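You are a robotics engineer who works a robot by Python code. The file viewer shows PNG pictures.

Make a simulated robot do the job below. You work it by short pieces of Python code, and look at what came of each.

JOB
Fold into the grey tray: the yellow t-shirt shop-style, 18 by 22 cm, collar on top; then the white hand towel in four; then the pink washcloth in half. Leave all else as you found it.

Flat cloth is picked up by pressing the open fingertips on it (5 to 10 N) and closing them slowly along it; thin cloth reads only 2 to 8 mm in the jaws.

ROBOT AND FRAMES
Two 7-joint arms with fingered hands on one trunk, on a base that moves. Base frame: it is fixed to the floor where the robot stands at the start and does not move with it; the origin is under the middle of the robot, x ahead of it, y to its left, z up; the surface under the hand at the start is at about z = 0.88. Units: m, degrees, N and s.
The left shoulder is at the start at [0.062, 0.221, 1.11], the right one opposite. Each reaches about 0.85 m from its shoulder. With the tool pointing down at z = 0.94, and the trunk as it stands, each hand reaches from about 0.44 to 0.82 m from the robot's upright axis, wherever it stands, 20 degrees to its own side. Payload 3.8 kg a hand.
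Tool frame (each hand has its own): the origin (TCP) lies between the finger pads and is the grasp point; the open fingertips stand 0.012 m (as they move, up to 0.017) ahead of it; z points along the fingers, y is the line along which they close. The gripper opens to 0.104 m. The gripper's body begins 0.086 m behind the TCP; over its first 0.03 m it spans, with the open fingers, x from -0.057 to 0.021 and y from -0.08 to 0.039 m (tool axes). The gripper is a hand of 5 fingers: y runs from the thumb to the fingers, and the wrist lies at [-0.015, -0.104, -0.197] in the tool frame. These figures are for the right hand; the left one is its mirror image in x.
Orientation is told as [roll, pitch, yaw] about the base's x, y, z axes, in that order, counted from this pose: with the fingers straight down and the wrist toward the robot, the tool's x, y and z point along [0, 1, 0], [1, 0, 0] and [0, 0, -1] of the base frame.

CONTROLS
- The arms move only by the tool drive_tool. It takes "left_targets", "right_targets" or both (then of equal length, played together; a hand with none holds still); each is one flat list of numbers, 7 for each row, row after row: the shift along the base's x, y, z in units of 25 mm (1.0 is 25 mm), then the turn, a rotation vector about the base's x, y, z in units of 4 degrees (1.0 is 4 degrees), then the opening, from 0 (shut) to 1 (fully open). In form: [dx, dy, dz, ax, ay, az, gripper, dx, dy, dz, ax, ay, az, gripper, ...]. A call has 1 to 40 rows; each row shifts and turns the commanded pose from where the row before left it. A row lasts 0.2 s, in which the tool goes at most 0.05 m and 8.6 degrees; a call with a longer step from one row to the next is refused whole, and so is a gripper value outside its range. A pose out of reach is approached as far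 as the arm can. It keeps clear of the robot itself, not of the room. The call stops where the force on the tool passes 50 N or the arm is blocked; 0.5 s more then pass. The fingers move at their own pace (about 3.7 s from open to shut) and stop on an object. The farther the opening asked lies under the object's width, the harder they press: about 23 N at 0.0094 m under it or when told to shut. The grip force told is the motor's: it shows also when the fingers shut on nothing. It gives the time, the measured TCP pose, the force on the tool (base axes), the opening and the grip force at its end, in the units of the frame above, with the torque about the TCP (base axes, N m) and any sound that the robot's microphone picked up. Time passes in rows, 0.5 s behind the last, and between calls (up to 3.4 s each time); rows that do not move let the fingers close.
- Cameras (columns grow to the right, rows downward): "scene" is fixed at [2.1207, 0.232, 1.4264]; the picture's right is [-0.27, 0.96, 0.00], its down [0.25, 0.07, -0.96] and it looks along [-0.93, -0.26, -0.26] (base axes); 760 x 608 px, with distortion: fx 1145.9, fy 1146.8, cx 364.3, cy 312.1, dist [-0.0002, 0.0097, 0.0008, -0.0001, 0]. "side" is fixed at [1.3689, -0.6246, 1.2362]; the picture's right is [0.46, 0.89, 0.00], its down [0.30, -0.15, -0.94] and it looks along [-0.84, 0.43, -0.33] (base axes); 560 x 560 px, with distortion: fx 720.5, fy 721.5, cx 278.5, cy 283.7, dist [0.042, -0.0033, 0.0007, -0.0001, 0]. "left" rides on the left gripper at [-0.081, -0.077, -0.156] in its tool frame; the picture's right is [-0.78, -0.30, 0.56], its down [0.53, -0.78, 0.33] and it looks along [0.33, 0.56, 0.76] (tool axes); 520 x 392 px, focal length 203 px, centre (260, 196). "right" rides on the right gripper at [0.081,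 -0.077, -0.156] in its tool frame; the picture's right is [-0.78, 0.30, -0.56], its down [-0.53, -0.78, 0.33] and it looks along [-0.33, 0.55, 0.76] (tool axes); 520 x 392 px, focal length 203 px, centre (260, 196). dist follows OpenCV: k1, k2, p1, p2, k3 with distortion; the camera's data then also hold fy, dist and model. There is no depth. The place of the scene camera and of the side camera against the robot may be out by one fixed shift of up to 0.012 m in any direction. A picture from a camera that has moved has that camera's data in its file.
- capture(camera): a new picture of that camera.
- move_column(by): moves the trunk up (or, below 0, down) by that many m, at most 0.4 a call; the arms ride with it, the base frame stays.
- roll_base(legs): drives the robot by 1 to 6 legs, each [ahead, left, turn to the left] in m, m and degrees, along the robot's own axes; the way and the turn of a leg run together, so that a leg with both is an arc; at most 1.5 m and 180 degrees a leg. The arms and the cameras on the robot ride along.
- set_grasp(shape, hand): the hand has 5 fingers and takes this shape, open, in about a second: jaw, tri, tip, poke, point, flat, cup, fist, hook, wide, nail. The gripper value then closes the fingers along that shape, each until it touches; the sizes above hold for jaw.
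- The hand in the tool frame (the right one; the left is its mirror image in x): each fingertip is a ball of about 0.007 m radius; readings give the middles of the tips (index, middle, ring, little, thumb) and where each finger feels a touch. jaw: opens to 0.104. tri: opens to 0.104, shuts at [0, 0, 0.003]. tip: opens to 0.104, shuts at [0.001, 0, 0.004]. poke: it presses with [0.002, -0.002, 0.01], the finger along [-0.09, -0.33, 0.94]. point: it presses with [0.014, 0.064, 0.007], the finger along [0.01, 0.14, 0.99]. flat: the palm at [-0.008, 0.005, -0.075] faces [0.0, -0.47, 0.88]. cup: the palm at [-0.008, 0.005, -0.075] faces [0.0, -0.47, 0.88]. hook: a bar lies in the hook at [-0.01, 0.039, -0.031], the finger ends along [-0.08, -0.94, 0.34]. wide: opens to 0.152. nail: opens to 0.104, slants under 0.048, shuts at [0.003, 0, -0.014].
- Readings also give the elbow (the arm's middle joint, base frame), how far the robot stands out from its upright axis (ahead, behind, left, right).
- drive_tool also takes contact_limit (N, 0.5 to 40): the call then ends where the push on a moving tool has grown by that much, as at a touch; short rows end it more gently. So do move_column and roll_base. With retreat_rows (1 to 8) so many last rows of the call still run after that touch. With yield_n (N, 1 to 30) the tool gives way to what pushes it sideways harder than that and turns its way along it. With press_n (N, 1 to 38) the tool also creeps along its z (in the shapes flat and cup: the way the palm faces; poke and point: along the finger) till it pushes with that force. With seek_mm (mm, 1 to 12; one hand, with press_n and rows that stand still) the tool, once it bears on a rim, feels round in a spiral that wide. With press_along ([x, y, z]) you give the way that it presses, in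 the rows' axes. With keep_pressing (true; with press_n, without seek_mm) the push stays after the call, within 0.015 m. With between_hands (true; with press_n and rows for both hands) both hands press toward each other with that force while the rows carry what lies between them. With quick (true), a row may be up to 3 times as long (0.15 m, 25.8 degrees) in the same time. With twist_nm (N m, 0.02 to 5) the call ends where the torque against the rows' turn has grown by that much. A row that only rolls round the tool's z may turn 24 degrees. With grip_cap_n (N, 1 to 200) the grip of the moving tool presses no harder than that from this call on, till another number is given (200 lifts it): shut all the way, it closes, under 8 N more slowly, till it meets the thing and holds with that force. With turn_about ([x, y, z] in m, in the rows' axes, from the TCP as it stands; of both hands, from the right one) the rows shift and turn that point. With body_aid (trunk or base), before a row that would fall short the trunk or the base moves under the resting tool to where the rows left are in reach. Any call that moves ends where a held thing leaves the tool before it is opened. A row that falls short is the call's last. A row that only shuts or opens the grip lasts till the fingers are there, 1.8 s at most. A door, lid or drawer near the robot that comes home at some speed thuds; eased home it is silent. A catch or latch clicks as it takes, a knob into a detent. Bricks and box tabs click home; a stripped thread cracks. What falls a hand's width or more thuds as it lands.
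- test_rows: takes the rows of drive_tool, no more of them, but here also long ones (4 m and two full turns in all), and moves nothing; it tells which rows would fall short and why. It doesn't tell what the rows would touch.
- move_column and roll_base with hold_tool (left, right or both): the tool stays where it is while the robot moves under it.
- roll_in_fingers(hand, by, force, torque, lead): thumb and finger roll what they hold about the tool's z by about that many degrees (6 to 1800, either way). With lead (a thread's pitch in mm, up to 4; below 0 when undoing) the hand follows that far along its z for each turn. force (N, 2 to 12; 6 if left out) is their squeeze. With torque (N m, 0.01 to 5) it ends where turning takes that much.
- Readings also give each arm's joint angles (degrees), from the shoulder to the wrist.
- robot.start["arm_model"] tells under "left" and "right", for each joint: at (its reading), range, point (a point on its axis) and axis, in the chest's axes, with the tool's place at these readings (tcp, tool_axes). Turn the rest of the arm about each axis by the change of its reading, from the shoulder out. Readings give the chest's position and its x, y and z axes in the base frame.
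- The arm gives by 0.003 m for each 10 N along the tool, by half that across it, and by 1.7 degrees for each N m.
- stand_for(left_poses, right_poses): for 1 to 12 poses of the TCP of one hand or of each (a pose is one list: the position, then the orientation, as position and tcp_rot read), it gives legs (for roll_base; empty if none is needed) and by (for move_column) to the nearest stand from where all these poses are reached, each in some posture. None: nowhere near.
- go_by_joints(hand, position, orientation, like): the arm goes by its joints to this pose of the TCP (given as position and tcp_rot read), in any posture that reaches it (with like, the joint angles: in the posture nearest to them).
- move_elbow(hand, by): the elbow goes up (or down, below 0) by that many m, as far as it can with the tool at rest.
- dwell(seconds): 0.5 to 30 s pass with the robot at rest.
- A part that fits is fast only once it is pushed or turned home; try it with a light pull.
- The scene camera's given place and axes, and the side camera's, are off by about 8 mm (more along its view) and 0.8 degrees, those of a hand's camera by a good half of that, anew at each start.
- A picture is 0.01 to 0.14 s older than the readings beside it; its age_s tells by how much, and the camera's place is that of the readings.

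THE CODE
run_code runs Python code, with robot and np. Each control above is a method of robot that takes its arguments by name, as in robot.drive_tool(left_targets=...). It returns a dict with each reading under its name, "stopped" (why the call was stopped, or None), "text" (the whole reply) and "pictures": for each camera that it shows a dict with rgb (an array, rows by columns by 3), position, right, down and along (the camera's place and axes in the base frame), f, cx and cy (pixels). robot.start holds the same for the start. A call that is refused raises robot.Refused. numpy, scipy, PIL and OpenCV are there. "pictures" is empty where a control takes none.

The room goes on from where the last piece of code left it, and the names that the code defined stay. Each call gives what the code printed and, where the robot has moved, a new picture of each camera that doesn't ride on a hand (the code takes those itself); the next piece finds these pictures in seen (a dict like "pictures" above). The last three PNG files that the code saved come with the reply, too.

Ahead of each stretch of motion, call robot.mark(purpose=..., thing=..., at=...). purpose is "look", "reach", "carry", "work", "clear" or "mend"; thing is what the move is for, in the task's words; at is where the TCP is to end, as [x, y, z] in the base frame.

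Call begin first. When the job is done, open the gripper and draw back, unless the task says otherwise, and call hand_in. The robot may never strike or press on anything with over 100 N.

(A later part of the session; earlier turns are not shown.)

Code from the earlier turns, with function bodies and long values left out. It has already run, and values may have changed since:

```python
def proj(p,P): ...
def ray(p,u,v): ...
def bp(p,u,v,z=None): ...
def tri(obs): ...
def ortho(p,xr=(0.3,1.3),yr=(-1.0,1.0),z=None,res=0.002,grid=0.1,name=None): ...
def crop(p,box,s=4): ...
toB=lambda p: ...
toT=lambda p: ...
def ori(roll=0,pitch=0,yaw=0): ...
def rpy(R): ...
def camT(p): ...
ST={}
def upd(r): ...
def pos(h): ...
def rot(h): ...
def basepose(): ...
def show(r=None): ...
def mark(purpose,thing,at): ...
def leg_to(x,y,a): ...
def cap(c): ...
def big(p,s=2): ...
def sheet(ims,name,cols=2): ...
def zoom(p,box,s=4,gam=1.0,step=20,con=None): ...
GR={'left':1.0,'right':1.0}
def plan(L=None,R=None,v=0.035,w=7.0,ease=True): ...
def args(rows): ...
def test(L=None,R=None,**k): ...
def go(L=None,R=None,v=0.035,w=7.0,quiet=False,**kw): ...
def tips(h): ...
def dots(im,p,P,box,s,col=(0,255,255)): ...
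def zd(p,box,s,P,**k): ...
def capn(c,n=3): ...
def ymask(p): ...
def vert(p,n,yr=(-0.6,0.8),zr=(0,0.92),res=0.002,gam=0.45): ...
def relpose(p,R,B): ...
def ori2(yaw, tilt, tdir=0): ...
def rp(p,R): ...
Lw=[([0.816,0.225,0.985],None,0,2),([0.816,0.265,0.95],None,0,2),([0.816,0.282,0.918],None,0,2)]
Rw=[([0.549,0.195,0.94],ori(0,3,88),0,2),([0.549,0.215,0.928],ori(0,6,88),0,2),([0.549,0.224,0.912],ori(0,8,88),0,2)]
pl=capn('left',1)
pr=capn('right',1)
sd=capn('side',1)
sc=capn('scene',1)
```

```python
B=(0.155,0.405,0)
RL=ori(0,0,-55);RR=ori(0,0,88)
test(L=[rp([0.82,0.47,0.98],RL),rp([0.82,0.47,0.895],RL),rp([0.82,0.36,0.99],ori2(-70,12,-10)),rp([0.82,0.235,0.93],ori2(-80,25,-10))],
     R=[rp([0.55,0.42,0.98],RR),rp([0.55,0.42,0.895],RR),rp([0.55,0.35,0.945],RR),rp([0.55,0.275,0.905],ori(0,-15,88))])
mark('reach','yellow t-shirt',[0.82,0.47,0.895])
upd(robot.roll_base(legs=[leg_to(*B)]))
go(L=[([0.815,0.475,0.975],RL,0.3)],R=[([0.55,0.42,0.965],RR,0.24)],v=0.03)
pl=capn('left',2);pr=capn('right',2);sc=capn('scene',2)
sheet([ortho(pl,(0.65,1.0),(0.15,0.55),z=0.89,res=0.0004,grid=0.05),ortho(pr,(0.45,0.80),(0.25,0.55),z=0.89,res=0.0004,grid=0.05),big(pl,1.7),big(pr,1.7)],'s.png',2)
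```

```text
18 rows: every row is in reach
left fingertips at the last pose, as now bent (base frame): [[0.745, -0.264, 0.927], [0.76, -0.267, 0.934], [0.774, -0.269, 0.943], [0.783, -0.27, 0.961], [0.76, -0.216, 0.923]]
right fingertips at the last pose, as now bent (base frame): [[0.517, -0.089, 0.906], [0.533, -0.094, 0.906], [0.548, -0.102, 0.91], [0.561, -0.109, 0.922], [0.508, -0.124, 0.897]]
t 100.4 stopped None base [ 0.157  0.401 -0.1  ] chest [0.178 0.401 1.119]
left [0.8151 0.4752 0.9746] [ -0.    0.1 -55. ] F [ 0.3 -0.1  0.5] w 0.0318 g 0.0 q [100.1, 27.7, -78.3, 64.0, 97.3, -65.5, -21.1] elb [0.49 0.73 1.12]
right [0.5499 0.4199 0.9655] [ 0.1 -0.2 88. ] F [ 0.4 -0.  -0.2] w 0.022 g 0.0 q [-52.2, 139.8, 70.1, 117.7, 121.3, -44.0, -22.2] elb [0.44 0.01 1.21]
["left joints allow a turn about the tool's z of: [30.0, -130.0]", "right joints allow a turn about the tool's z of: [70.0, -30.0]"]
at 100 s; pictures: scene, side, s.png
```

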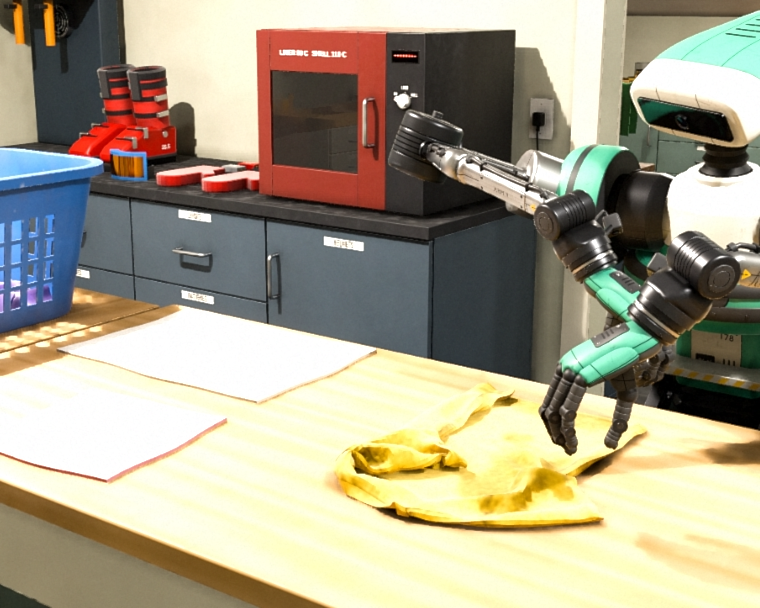

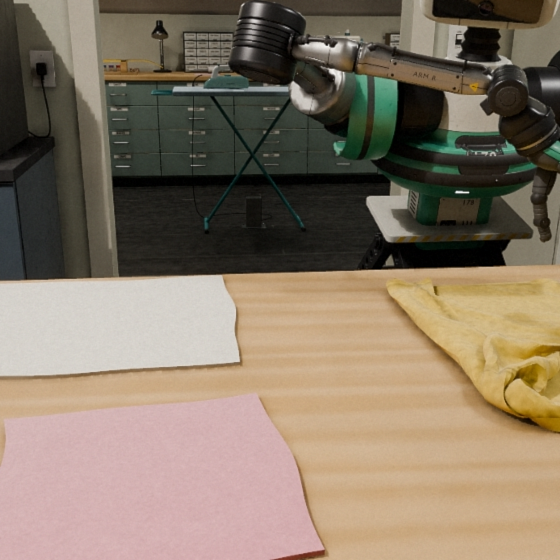

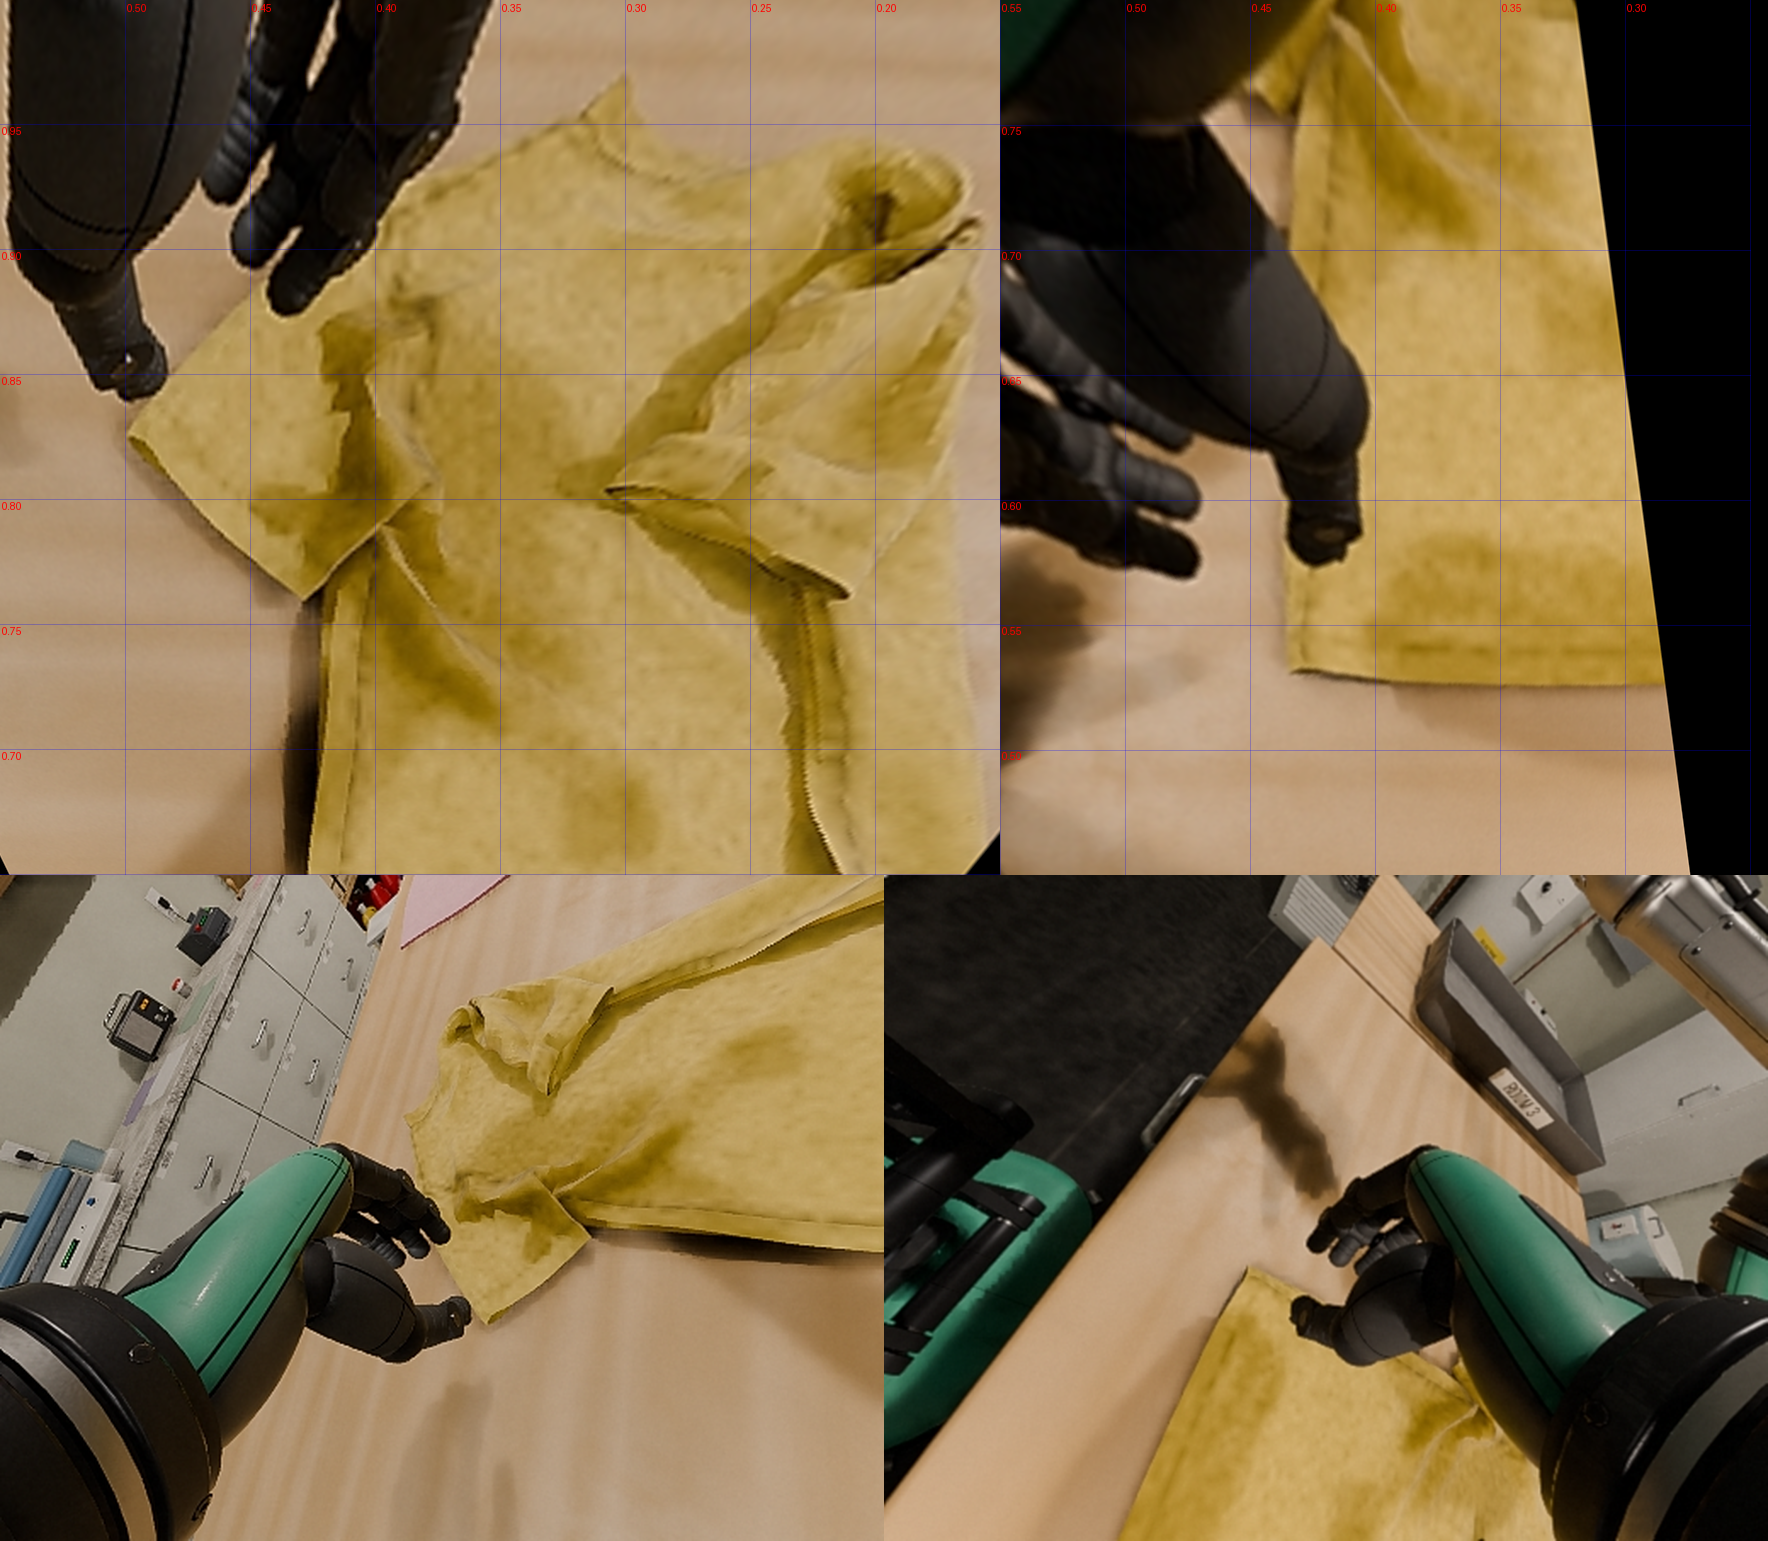

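```python
def pinch2(gl,gr,press=6):
    n=3
    def rows(g): return [(None,None,g,3),(None,None,g*0.65,1),(None,None,g*0.3,1),(None,None,0.0,1),(None,None,0.0,2)]
    return go(L=rows(gl) if gl else None,R=rows(gr) if gr else None,press_n=press)
RR=ori(0,0,88)
go(L=[([0.816,0.473,0.925],RL,0.24,2),([0.816,0.473,0.899],RL,0.24,2)],R=[([0.549,0.421,0.925],RR,0.22,2),([0.549,0.421,0.899],RR,0.22,2)],quiet=True)
pinch2(0.24,0.22)
print(ST['left_fingertips'],ST['right_fingertips'])
mark('work','yellow t-shirt',[0.818,0.245,0.93])
go(L=[([0.816,0.465,0.93],None,0,2),([0.816,0.43,0.975],ori(0,0,-62),0,2),([0.816,0.37,0.998],ori2(-70,10,-10),0,2)],
   R=[([0.549,0.418,0.912],None,0,2),([0.549,0.40,0.932],None,0,2),([0.549,0.37,0.947],ori(0,-5,88),0,2)])
pl=capn('left',1);pr=capn('right',1);sc=capn('scene',1)
sheet([big(pl,1.7),big(pr,1.7),zoom(sc,(300,320,700,540),3,gam=2)],'t.png',2)
```

```text
["left joints allow a turn about the tool's z of: [30.0, -130.0]", "right joints allow a turn about the tool's z of: [10.0, -30.0]"]
t 104.5 stopped None base [ 0.157  0.401 -0.1  ] chest [0.176 0.401 1.12 ]
left [0.8153 0.4732 0.8974] [  0.   -0.4 -54.7] F [0.  0.5 8.1] w 0.0053 g 23.1 q [93.1, 28.2, -80.6, 65.0, 95.2, -57.6, -22.6] elb [0.48 0.74 1.08]
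right [0.5494 0.4225 0.8944] [-0.4 -0.1 87.9] F [ 1.1 -0.7  7.6] w 0.0053 g 23.0 q [-57.2, 142.4, 63.0, 118.4, 113.0, -35.0, -21.0] elb [0.45 0.02 1.19]
['left_mean force: [0.31, -0.03, 5.16]', 'right_mean force: [0.5, -1.0, 4.69]', 'right_touch: [[0.0102, 0.0108, 0.012], -, -, -, -]', "left joints allow a turn about the tool's z of: [30.0, -130.0]", "right joints allow a turn about the tool's z of: [10.0, -20.0]"]
[[-0.0054, 0.0107, 0.0037], [0.0106, 0.0068, 0.0026], [0.0269, 0.0059, 0.0009], [0.0427, 0.0084, -0.0124], [0.0001, -0.0017, 0.0004]] [[0.0084, 0.0101, 0.0041], [-0.0121, 0.0089, 0.0024], [-0.0284, 0.0056, 0.0006], [-0.0433, 0.0069, -0.0121], [0.0022, -0.0041, 0.0002]]
t 106.4 stopped None base [ 0.157  0.401 -0.1  ] chest [0.178 0.401 1.119]
left [0.8169 0.3713 0.9938] [  8.8  -4.7 -70.4] F [ 0.  -0.1 -0.5] w 0.0024 g 23.2 q [100.8, 15.7, -77.0, 59.1, 97.0, -60.9, -32.8] elb [0.5  0.67 1.12]
right [0.5476 0.3703 0.9438] [ 0.4 -4.5 88. ] F [ 0.2  0.2 -0.2] w 0.0042 g 23.4 q [-50.9, 128.1, 62.9, 123.1, 125.6, -40.6, -34.5] elb [ 0.4  -0.03  1.2 ]
["left joints allow a turn about the tool's z of: [20.0, -140.0]", "right joints allow a turn about the tool's z of: [20.0, -60.0]"]
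at 107 s; pictures: scene, side, t.png
```

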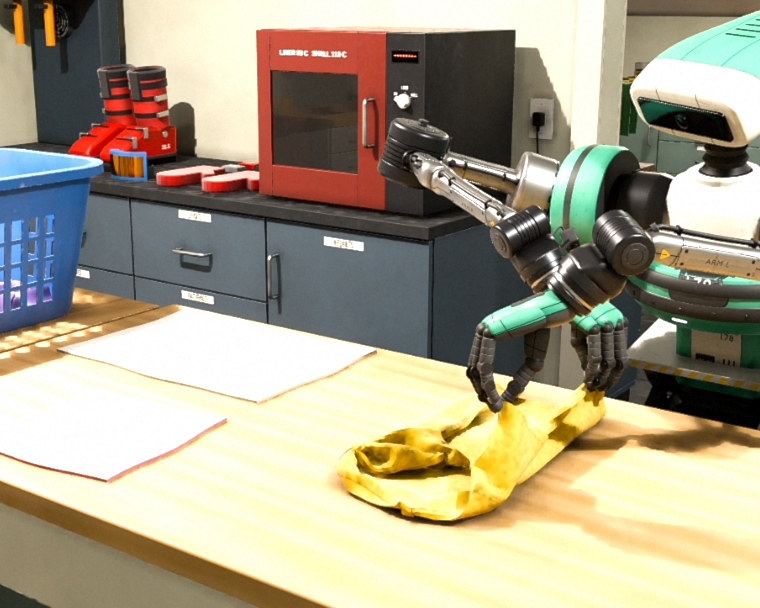

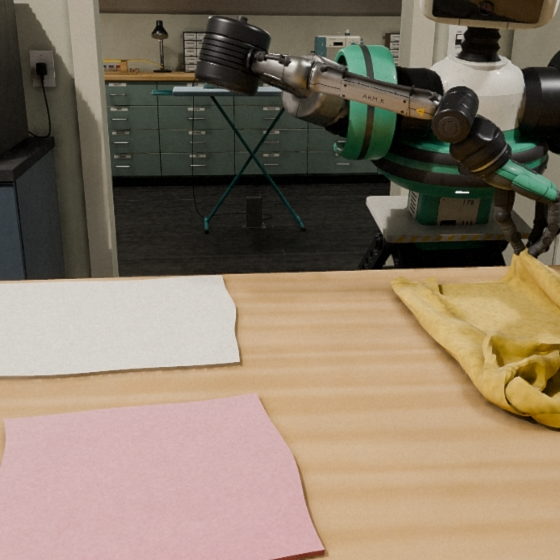

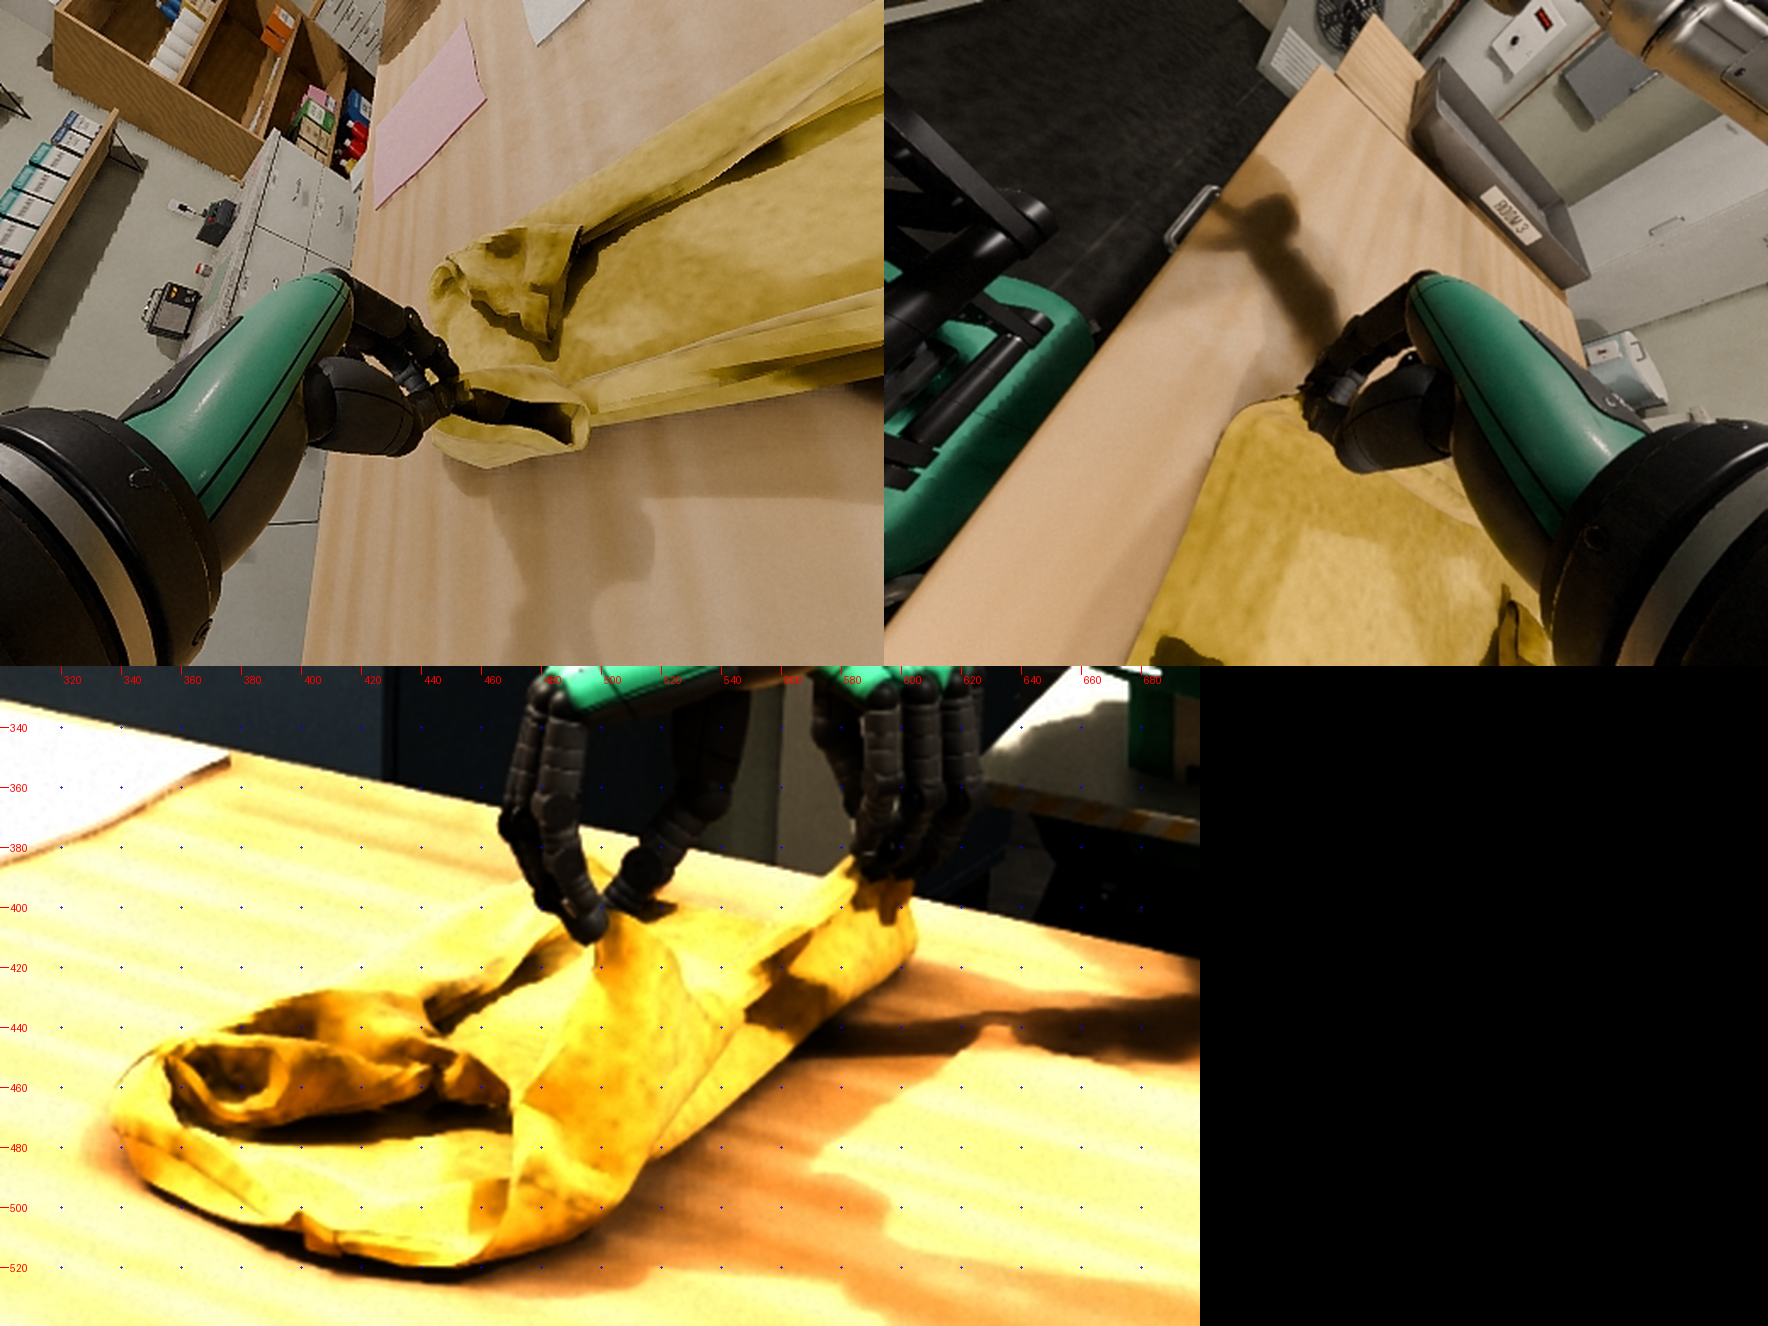

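```python
Lw=[([0.817,0.31,0.985],ori2(-75,17,-10),0,2),([0.818,0.27,0.955],ori2(-80,22,-10),0,2),([0.818,0.255,0.932],ori2(-80,23,-10),0,1)]
Rw=[([0.549,0.33,0.945],ori(0,-10,88),0,2),([0.549,0.295,0.928],ori(0,-15,88),0,2),([0.549,0.283,0.912],ori(0,-15,88),0,1)]
test(L=Lw,R=Rw)
go(L=Lw,R=Rw)
pl=capn('left',1);pr=capn('right',1);sd=capn('side',1);sc=capn('scene',1)
sheet([ortho(pl,(0.6,1.0),(0.1,0.5),z=0.895,res=0.0005,grid=0.05),ortho(pr,(0.45,0.85),(0.1,0.5),z=0.895,res=0.0005,grid=0.05),ortho(sc,(0.45,1.0),(0.1,0.5),z=0.885,res=0.0007,grid=0.05),zoom(sc,(300,320,640,540),3.2,gam=2)],'u.png',2)
```

```text
5 rows: every row is in reach
left fingertips at the last pose, as now bent (base frame): [[0.846, -0.061, 0.927], [0.864, -0.057, 0.935], [0.879, -0.058, 0.941], [0.889, -0.06, 0.959], [0.853, -0.049, 0.931]]
right fingertips at the last pose, as now bent (base frame): [[0.614, 0.082, 0.911], [0.627, 0.074, 0.911], [0.641, 0.063, 0.912], [0.655, 0.057, 0.925], [0.612, 0.067, 0.91]]
t 108.3 stopped None base [ 0.157  0.401 -0.1  ] chest [0.178 0.401 1.119]
left [0.8175 0.2543 0.9317] [ 21.7  -7.4 -81.8] F [-0.3 -0.3 -0.2] w 0.0024 g 23.6 q [94.7, 1.9, -80.3, 53.0, 88.9, -45.9, -41.4] elb [0.51 0.6  1.09]
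right [0.5494 0.282  0.9118] [ -0.  -14.9  87.9] F [-0.1  0.3 -0.4] w 0.0046 g 23.1 q [-51.7, 107.4, 53.1, 123.7, 138.1, -42.9, -64.7] elb [ 0.33 -0.09  1.15]
["left joints allow a turn about the tool's z of: [20.0, -120.0]", "right joints allow a turn about the tool's z of: [30.0, -150.0]"]
at 108 s; pictures: scene, side, u.png
```

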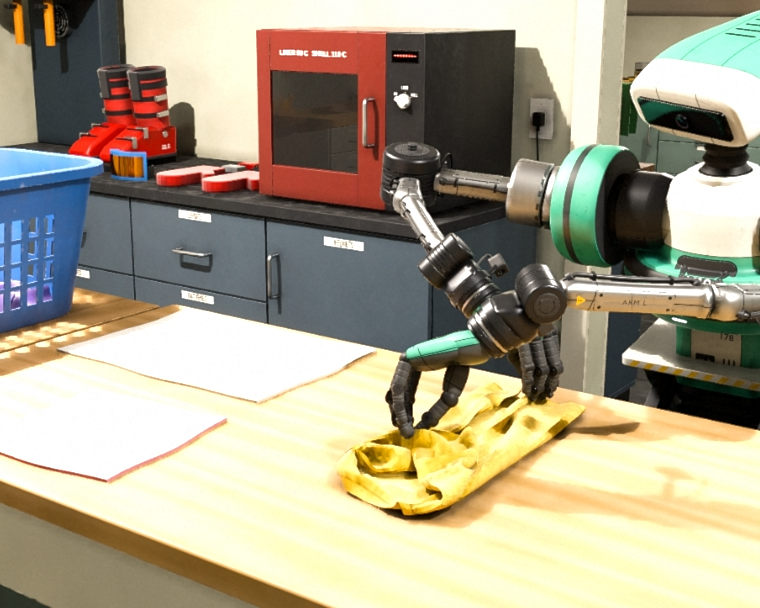

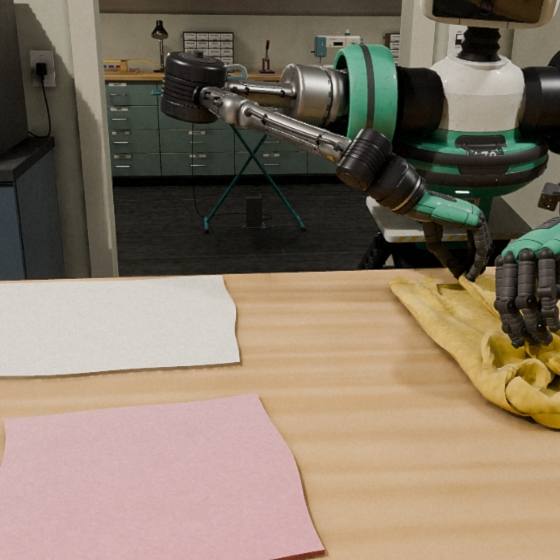

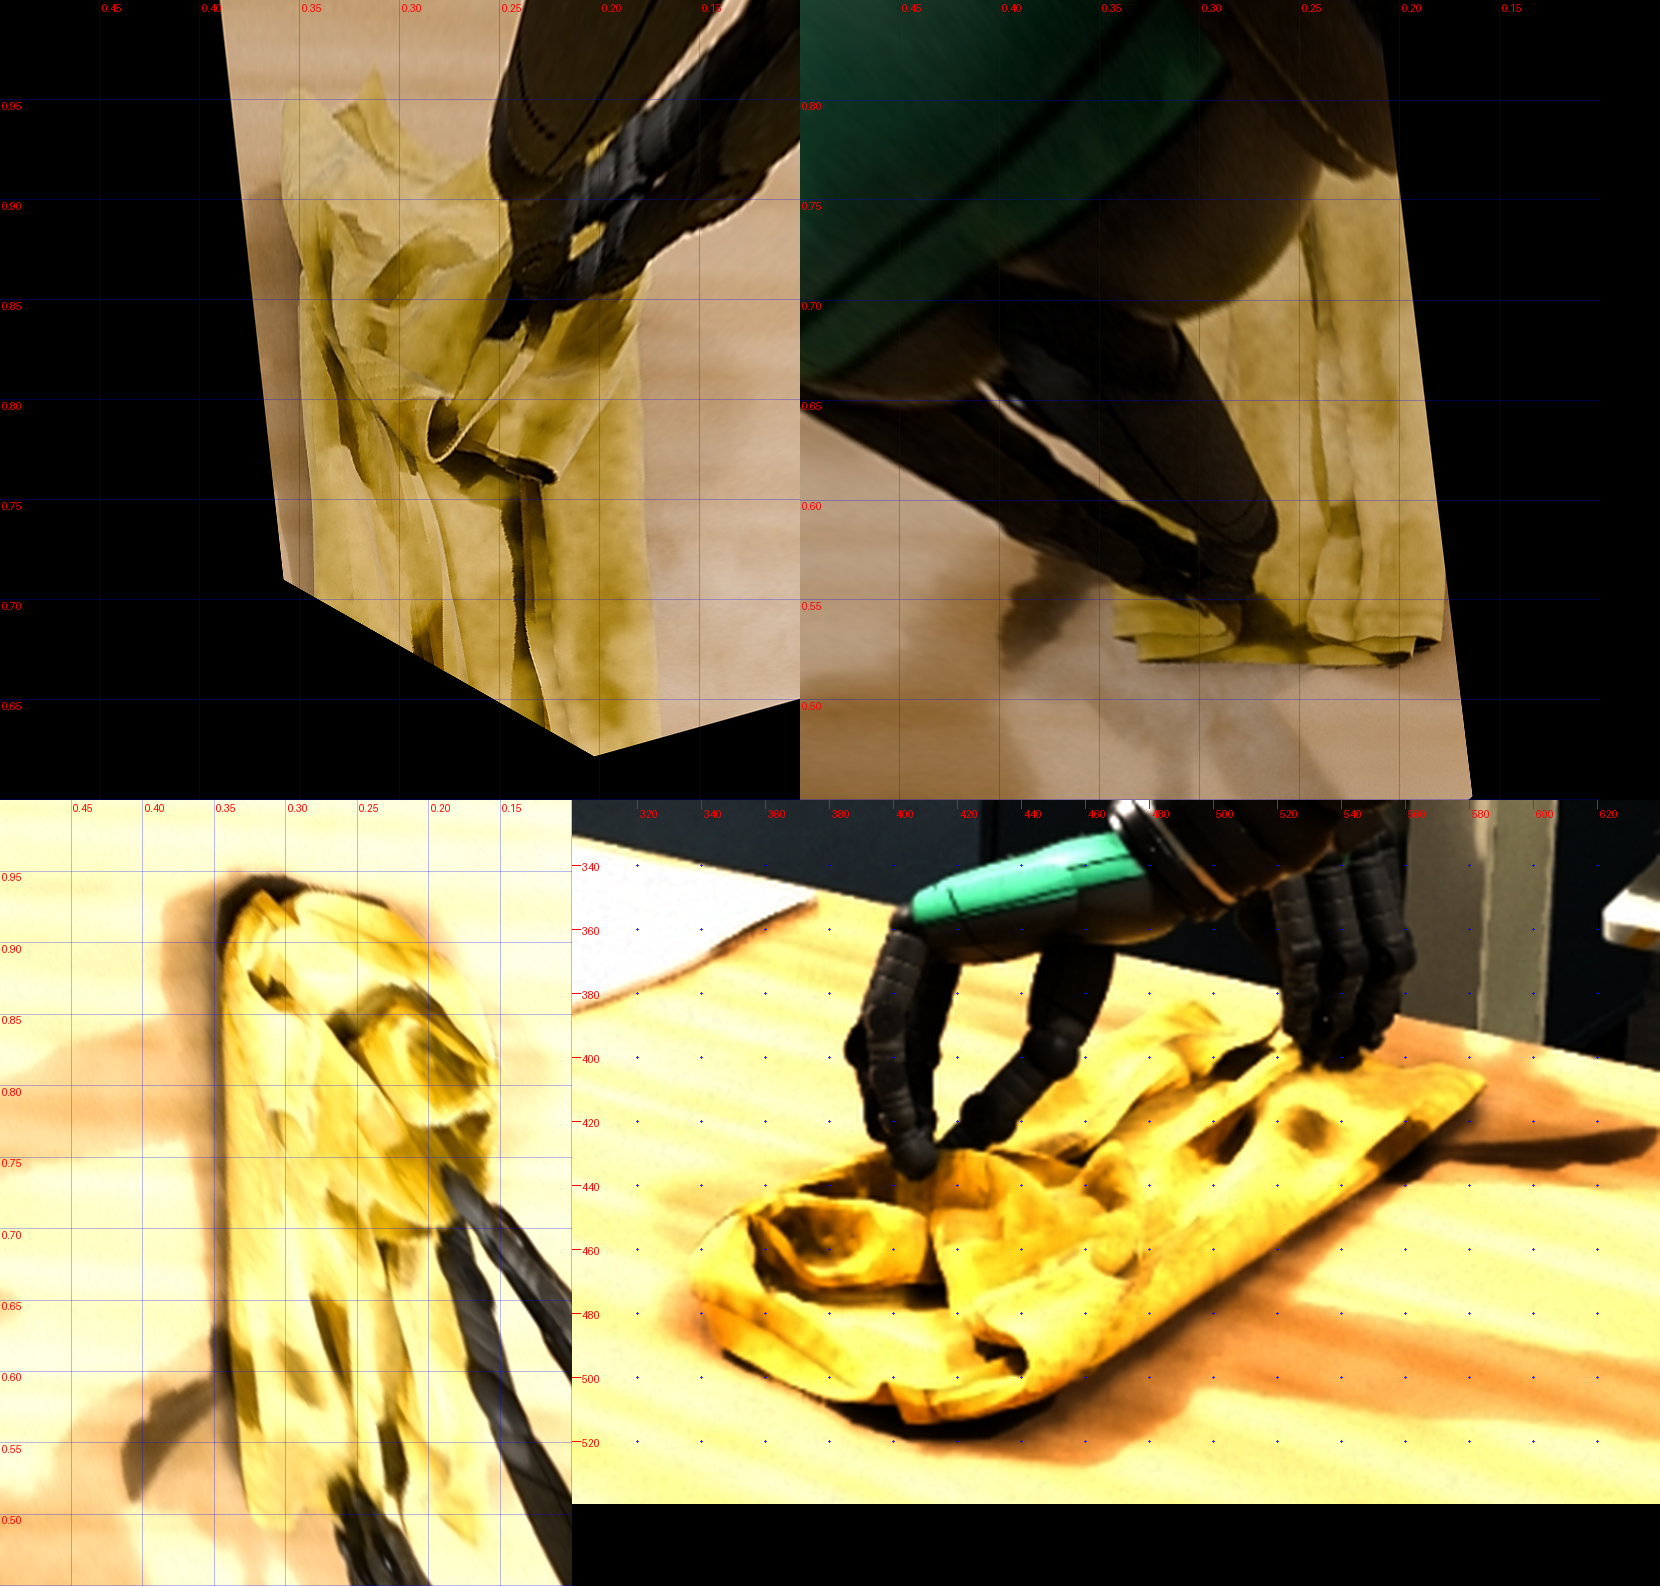

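```python
go(L=[([0.82,0.265,0.922],None,0,2)],R=[([0.547,0.299,0.907],None,0,2)],quiet=True)
mark('clear','yellow t-shirt',[0.80,0.28,1.02])
go(L=[(None,None,0.22,1),([0.818,0.26,0.955],None,0.25,2),([0.79,0.29,1.03],ori2(-60,10,-10),0.25,3)],R=[(None,None,0.18,1),([0.547,0.293,0.935],None,0.22,2),([0.547,0.27,1.0],ori(0,-5,75),0.22,3)])
pl=capn('left',2);pr=capn('right',2);sd=capn('side',2);sc=capn('scene',2)
sheet([ortho(pl,(0.55,1.0),(0.1,0.5),z=0.895,res=0.0005,grid=0.05),ortho(pr,(0.45,0.85),(0.1,0.5),z=0.895,res=0.0005,grid=0.05),zoom(sd,(360,250,560,440),3.7,con=(0.0,0.8)),zoom(sc,(300,340,620,540),3.4,gam=2)],'v.png',2)
```

```text
["left joints allow a turn about the tool's z of: [20.0, -120.0]", "right joints allow a turn about the tool's z of: [20.0, -160.0]"]
t 111.5 stopped None base [ 0.157  0.401 -0.1  ] chest [0.178 0.401 1.119]
left [0.7895 0.2901 1.0305] [  7.6  -6.5 -60.2] F [-0.  -0.5 -0.1] w 0.0273 g 0.0 q [106.0, 8.5, -79.8, 62.8, 87.4, -58.3, -7.4] elb [0.51 0.64 1.14]
right [0.5468 0.2707 1.    ] [ 0.3 -5.2 74.7] F [-0.   0.3 -0.5] w 0.0231 g 0.1 q [-31.3, 107.3, 53.1, 128.9, 125.8, -51.5, -29.6] elb [ 0.31 -0.09  1.18]
["left joints allow a turn about the tool's z of: [30.0, -100.0]", "right joints allow a turn about the tool's z of: [50.0, -150.0]"]
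at 112 s; pictures: scene, side, v.png
```

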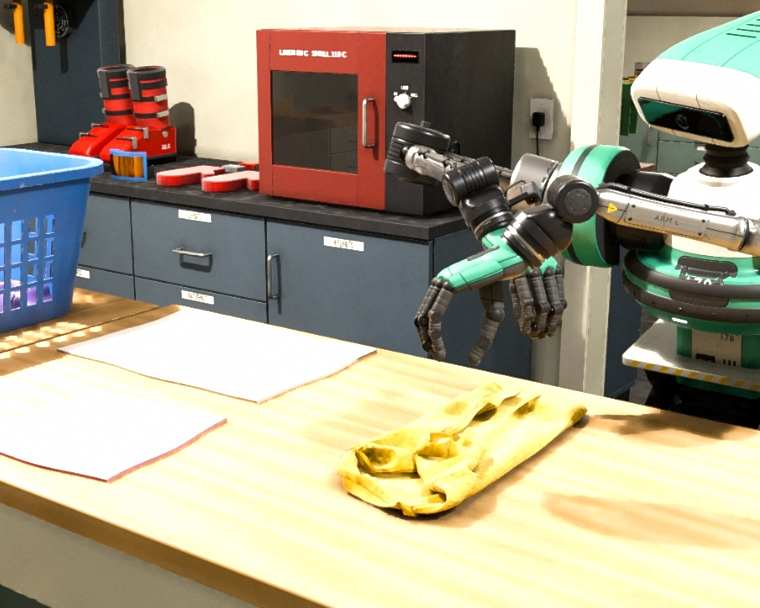

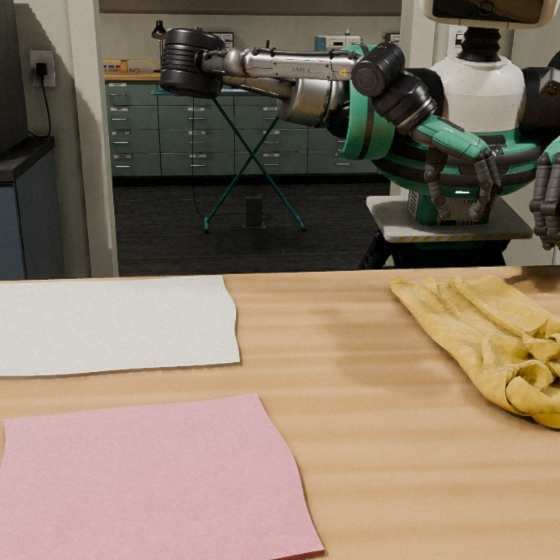

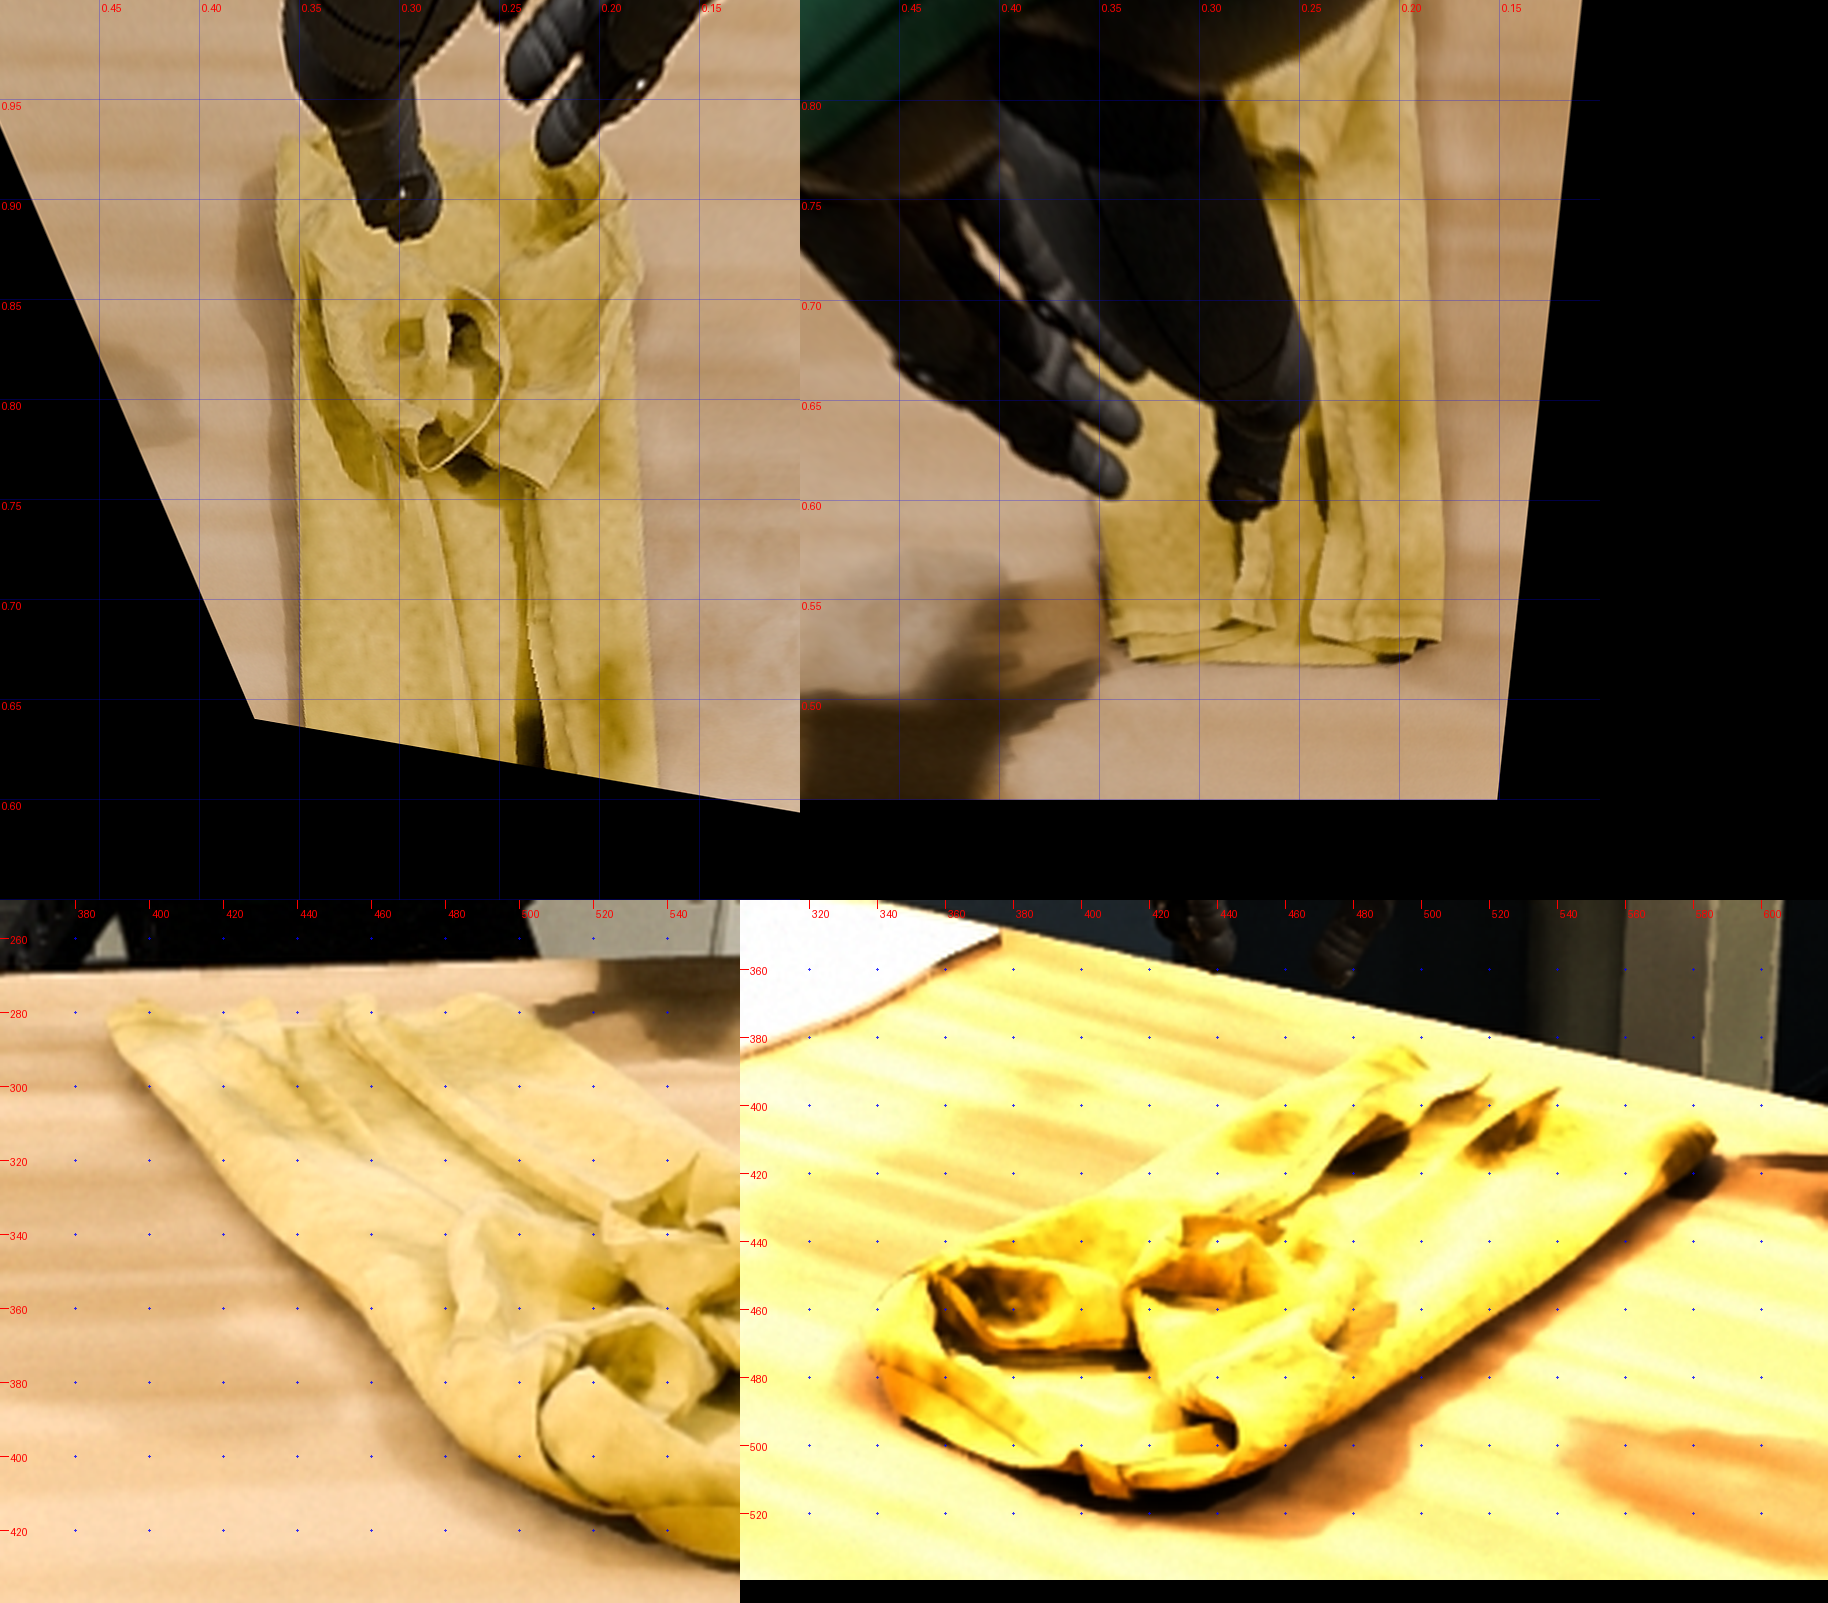

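```python
PN=np.array([0,-0.47,0.88]);PP={'left':np.array([0.008,0.005,-0.075]),'right':np.array([-0.008,0.005,-0.075])}
def palm(h,p,R): return np.array(p)-R@PP[h]
B=(0.15,0.265,0)
Rp=ori(0,-26,-35); print(Rp@PN, palm('left',[0.79,0.275,0.9],Rp))
pp=palm('left',[0.79,0.275,0.895],Rp); print('wrist',pp+Rp@[0.015,-0.104,-0.197],'cam',pp+Rp@[-0.081,-0.077,-0.156])
mark('work','yellow t-shirt',pp)
upd(robot.roll_base(legs=[leg_to(*B)]))
upd(robot.set_grasp(shape='flat',hand='left')); GR['left']=1.0
Lw=[(palm('left',[0.79,0.275,0.99],Rp),Rp,1.0),(palm('left',[0.79,0.275,0.945],Rp),Rp,1.0,2)]
Rw=[([0.54,0.15,1.0],ori(0,0,55),0.26),(None,None,0.26,2)]
test(L=Lw+[(pp,Rp,1)],R=Rw+[(None,None,0.26)])
go(L=Lw,R=Rw)
print(tips('left'))
```

```text
[-0.03   0.021 -0.997] [0.8087 0.2522 0.8304]
wrist [0.67   0.3676 0.9569] cam [0.6495 0.2647 0.9319]
9 rows: every row is in reach
left fingertips at the last pose, as now bent (base frame): [[0.88, -0.116, 0.886], [0.903, -0.113, 0.884], [0.915, -0.091, 0.881], [0.919, -0.059, 0.884], [0.825, -0.097, 0.89]]
right fingertips at the last pose, as now bent (base frame): [[0.57, -0.034, 0.996], [0.58, -0.048, 0.996], [0.59, -0.062, 1.0], [0.599, -0.072, 1.012], [0.542, -0.06, 0.997]]
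t 116.4 stopped None base [0.148 0.259 0.   ] chest [0.171 0.263 1.118]
left [0.809  0.2521 0.8754] [  0.  -26.3 -34.8] F [-0.3 -0.6 -0.6] w 0.0959 g 0.0 q [82.0, 33.1, -82.6, 88.8, 37.3, -30.5, 42.7] elb [0.46 0.62 1.03]
right [0.5404 0.1503 1.    ] [-0.1 -0.2 55.1] F [ 0.  -0.1  0. ] w 0.0266 g 0.0 q [-23.2, 114.2, 48.9, 134.9, 108.5, -47.6, 7.1] elb [ 0.31 -0.22  1.22]
["left joints allow a turn about the tool's z of: [10.0, -150.0]", "right joints allow a turn about the tool's z of: [110.0, -130.0]"]
[[0.8643 0.1995 0.9411]
 [0.886  0.212  0.9394]
 [0.8913 0.2352 0.9409]
 [0.8821 0.2686 0.9424]
 [0.8098 0.2015 0.9425]]
at 116 s; pictures: scene, side
```

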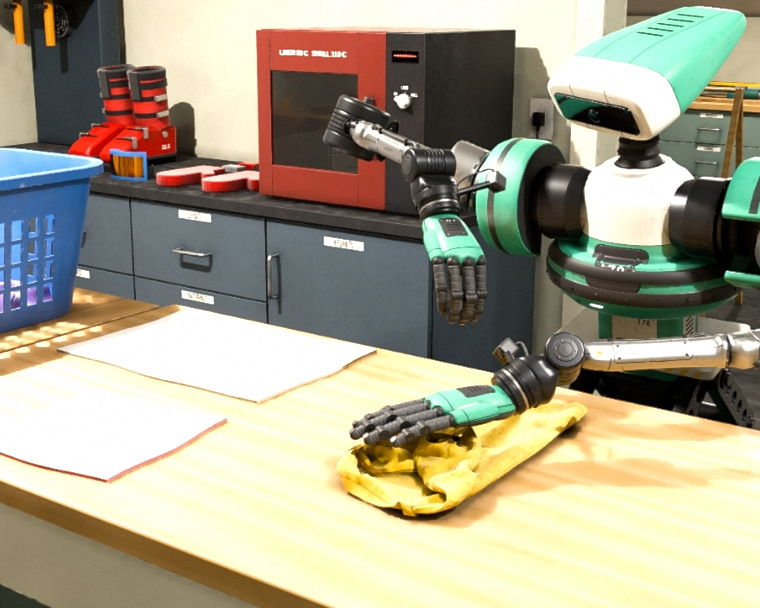

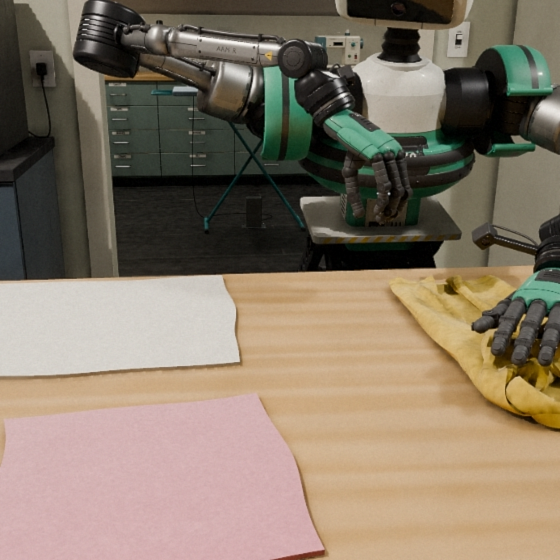

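```python
go(L=[(palm('left',[0.80,0.275,0.93],Rp),Rp,1.0,2),(palm('left',[0.80,0.275,0.899],Rp),Rp,1.0,4)],contact_limit=8)
print(tips('left'))
sc=capn('scene',1);a=zoom(sc,(300,340,620,540),3.4,gam=2)
go(L=[(palm('left',[0.80,0.275,0.95],Rp),Rp,1.0,2),(palm('left',[0.76,0.32,1.05],Rp),ori(0,-15,-40),1.0,3)])
pl=capn('left',2);pr=capn('right',2);sd=capn('side',2);sc=capn('scene',2)
sheet([a,zoom(sc,(300,340,620,540),3.4,gam=2),zoom(sd,(360,250,560,440),3.7,con=(0.0,0.8)),ortho(pl,(0.55,1.0),(0.1,0.5),z=0.895,res=0.0005,grid=0.05)],'w.png',2)
```

```text
t 118.9 stopped None base [0.148 0.259 0.   ] chest [0.17  0.263 1.118]
left [0.8188 0.2529 0.8332] [ -0.  -26.2 -35.3] F [ 0.  -0.6  5.7] w 0.0 g 0.1 q [78.0, 30.3, -82.9, 82.3, 35.2, -25.3, 41.1] elb [0.46 0.61 1.01]
right [0.5395 0.1504 1.0001] [-0.1 -0.2 55.1] F [ 0.1 -0.2  0. ] w 0.0266 g 0.1 q [-23.3, 114.2, 48.8, 134.9, 108.5, -47.5, 7.0] elb [ 0.31 -0.22  1.22]
["left joints allow a turn about the tool's z of: [10.0, -140.0]"]
[[0.8742 0.1983 0.8986]
 [0.8967 0.2121 0.8996]
 [0.901  0.2353 0.8985]
 [0.892  0.2688 0.9001]
 [0.8199 0.2035 0.9009]]
t 120.7 stopped None base [0.148 0.259 0.   ] chest [0.17  0.263 1.119]
left [0.7774 0.2971 0.9756] [  0.1 -14.5 -40. ] F [-0.2 -0.6 -0.5] w 0.0 g 0.0 q [99.9, 39.8, -84.9, 93.2, 75.1, -45.1, 18.8] elb [0.45 0.65 1.11]
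right [0.5399 0.1503 0.9998] [-0.1 -0.2 55.1] F [ 0.  -0.1 -0.1] w 0.0266 g 0.0 q [-23.5, 114.3, 48.7, 134.9, 108.3, -47.3, 7.0] elb [ 0.31 -0.22  1.22]
["left joints allow a turn about the tool's z of: [90.0, -150.0]"]
at 121 s; pictures: scene, side
```

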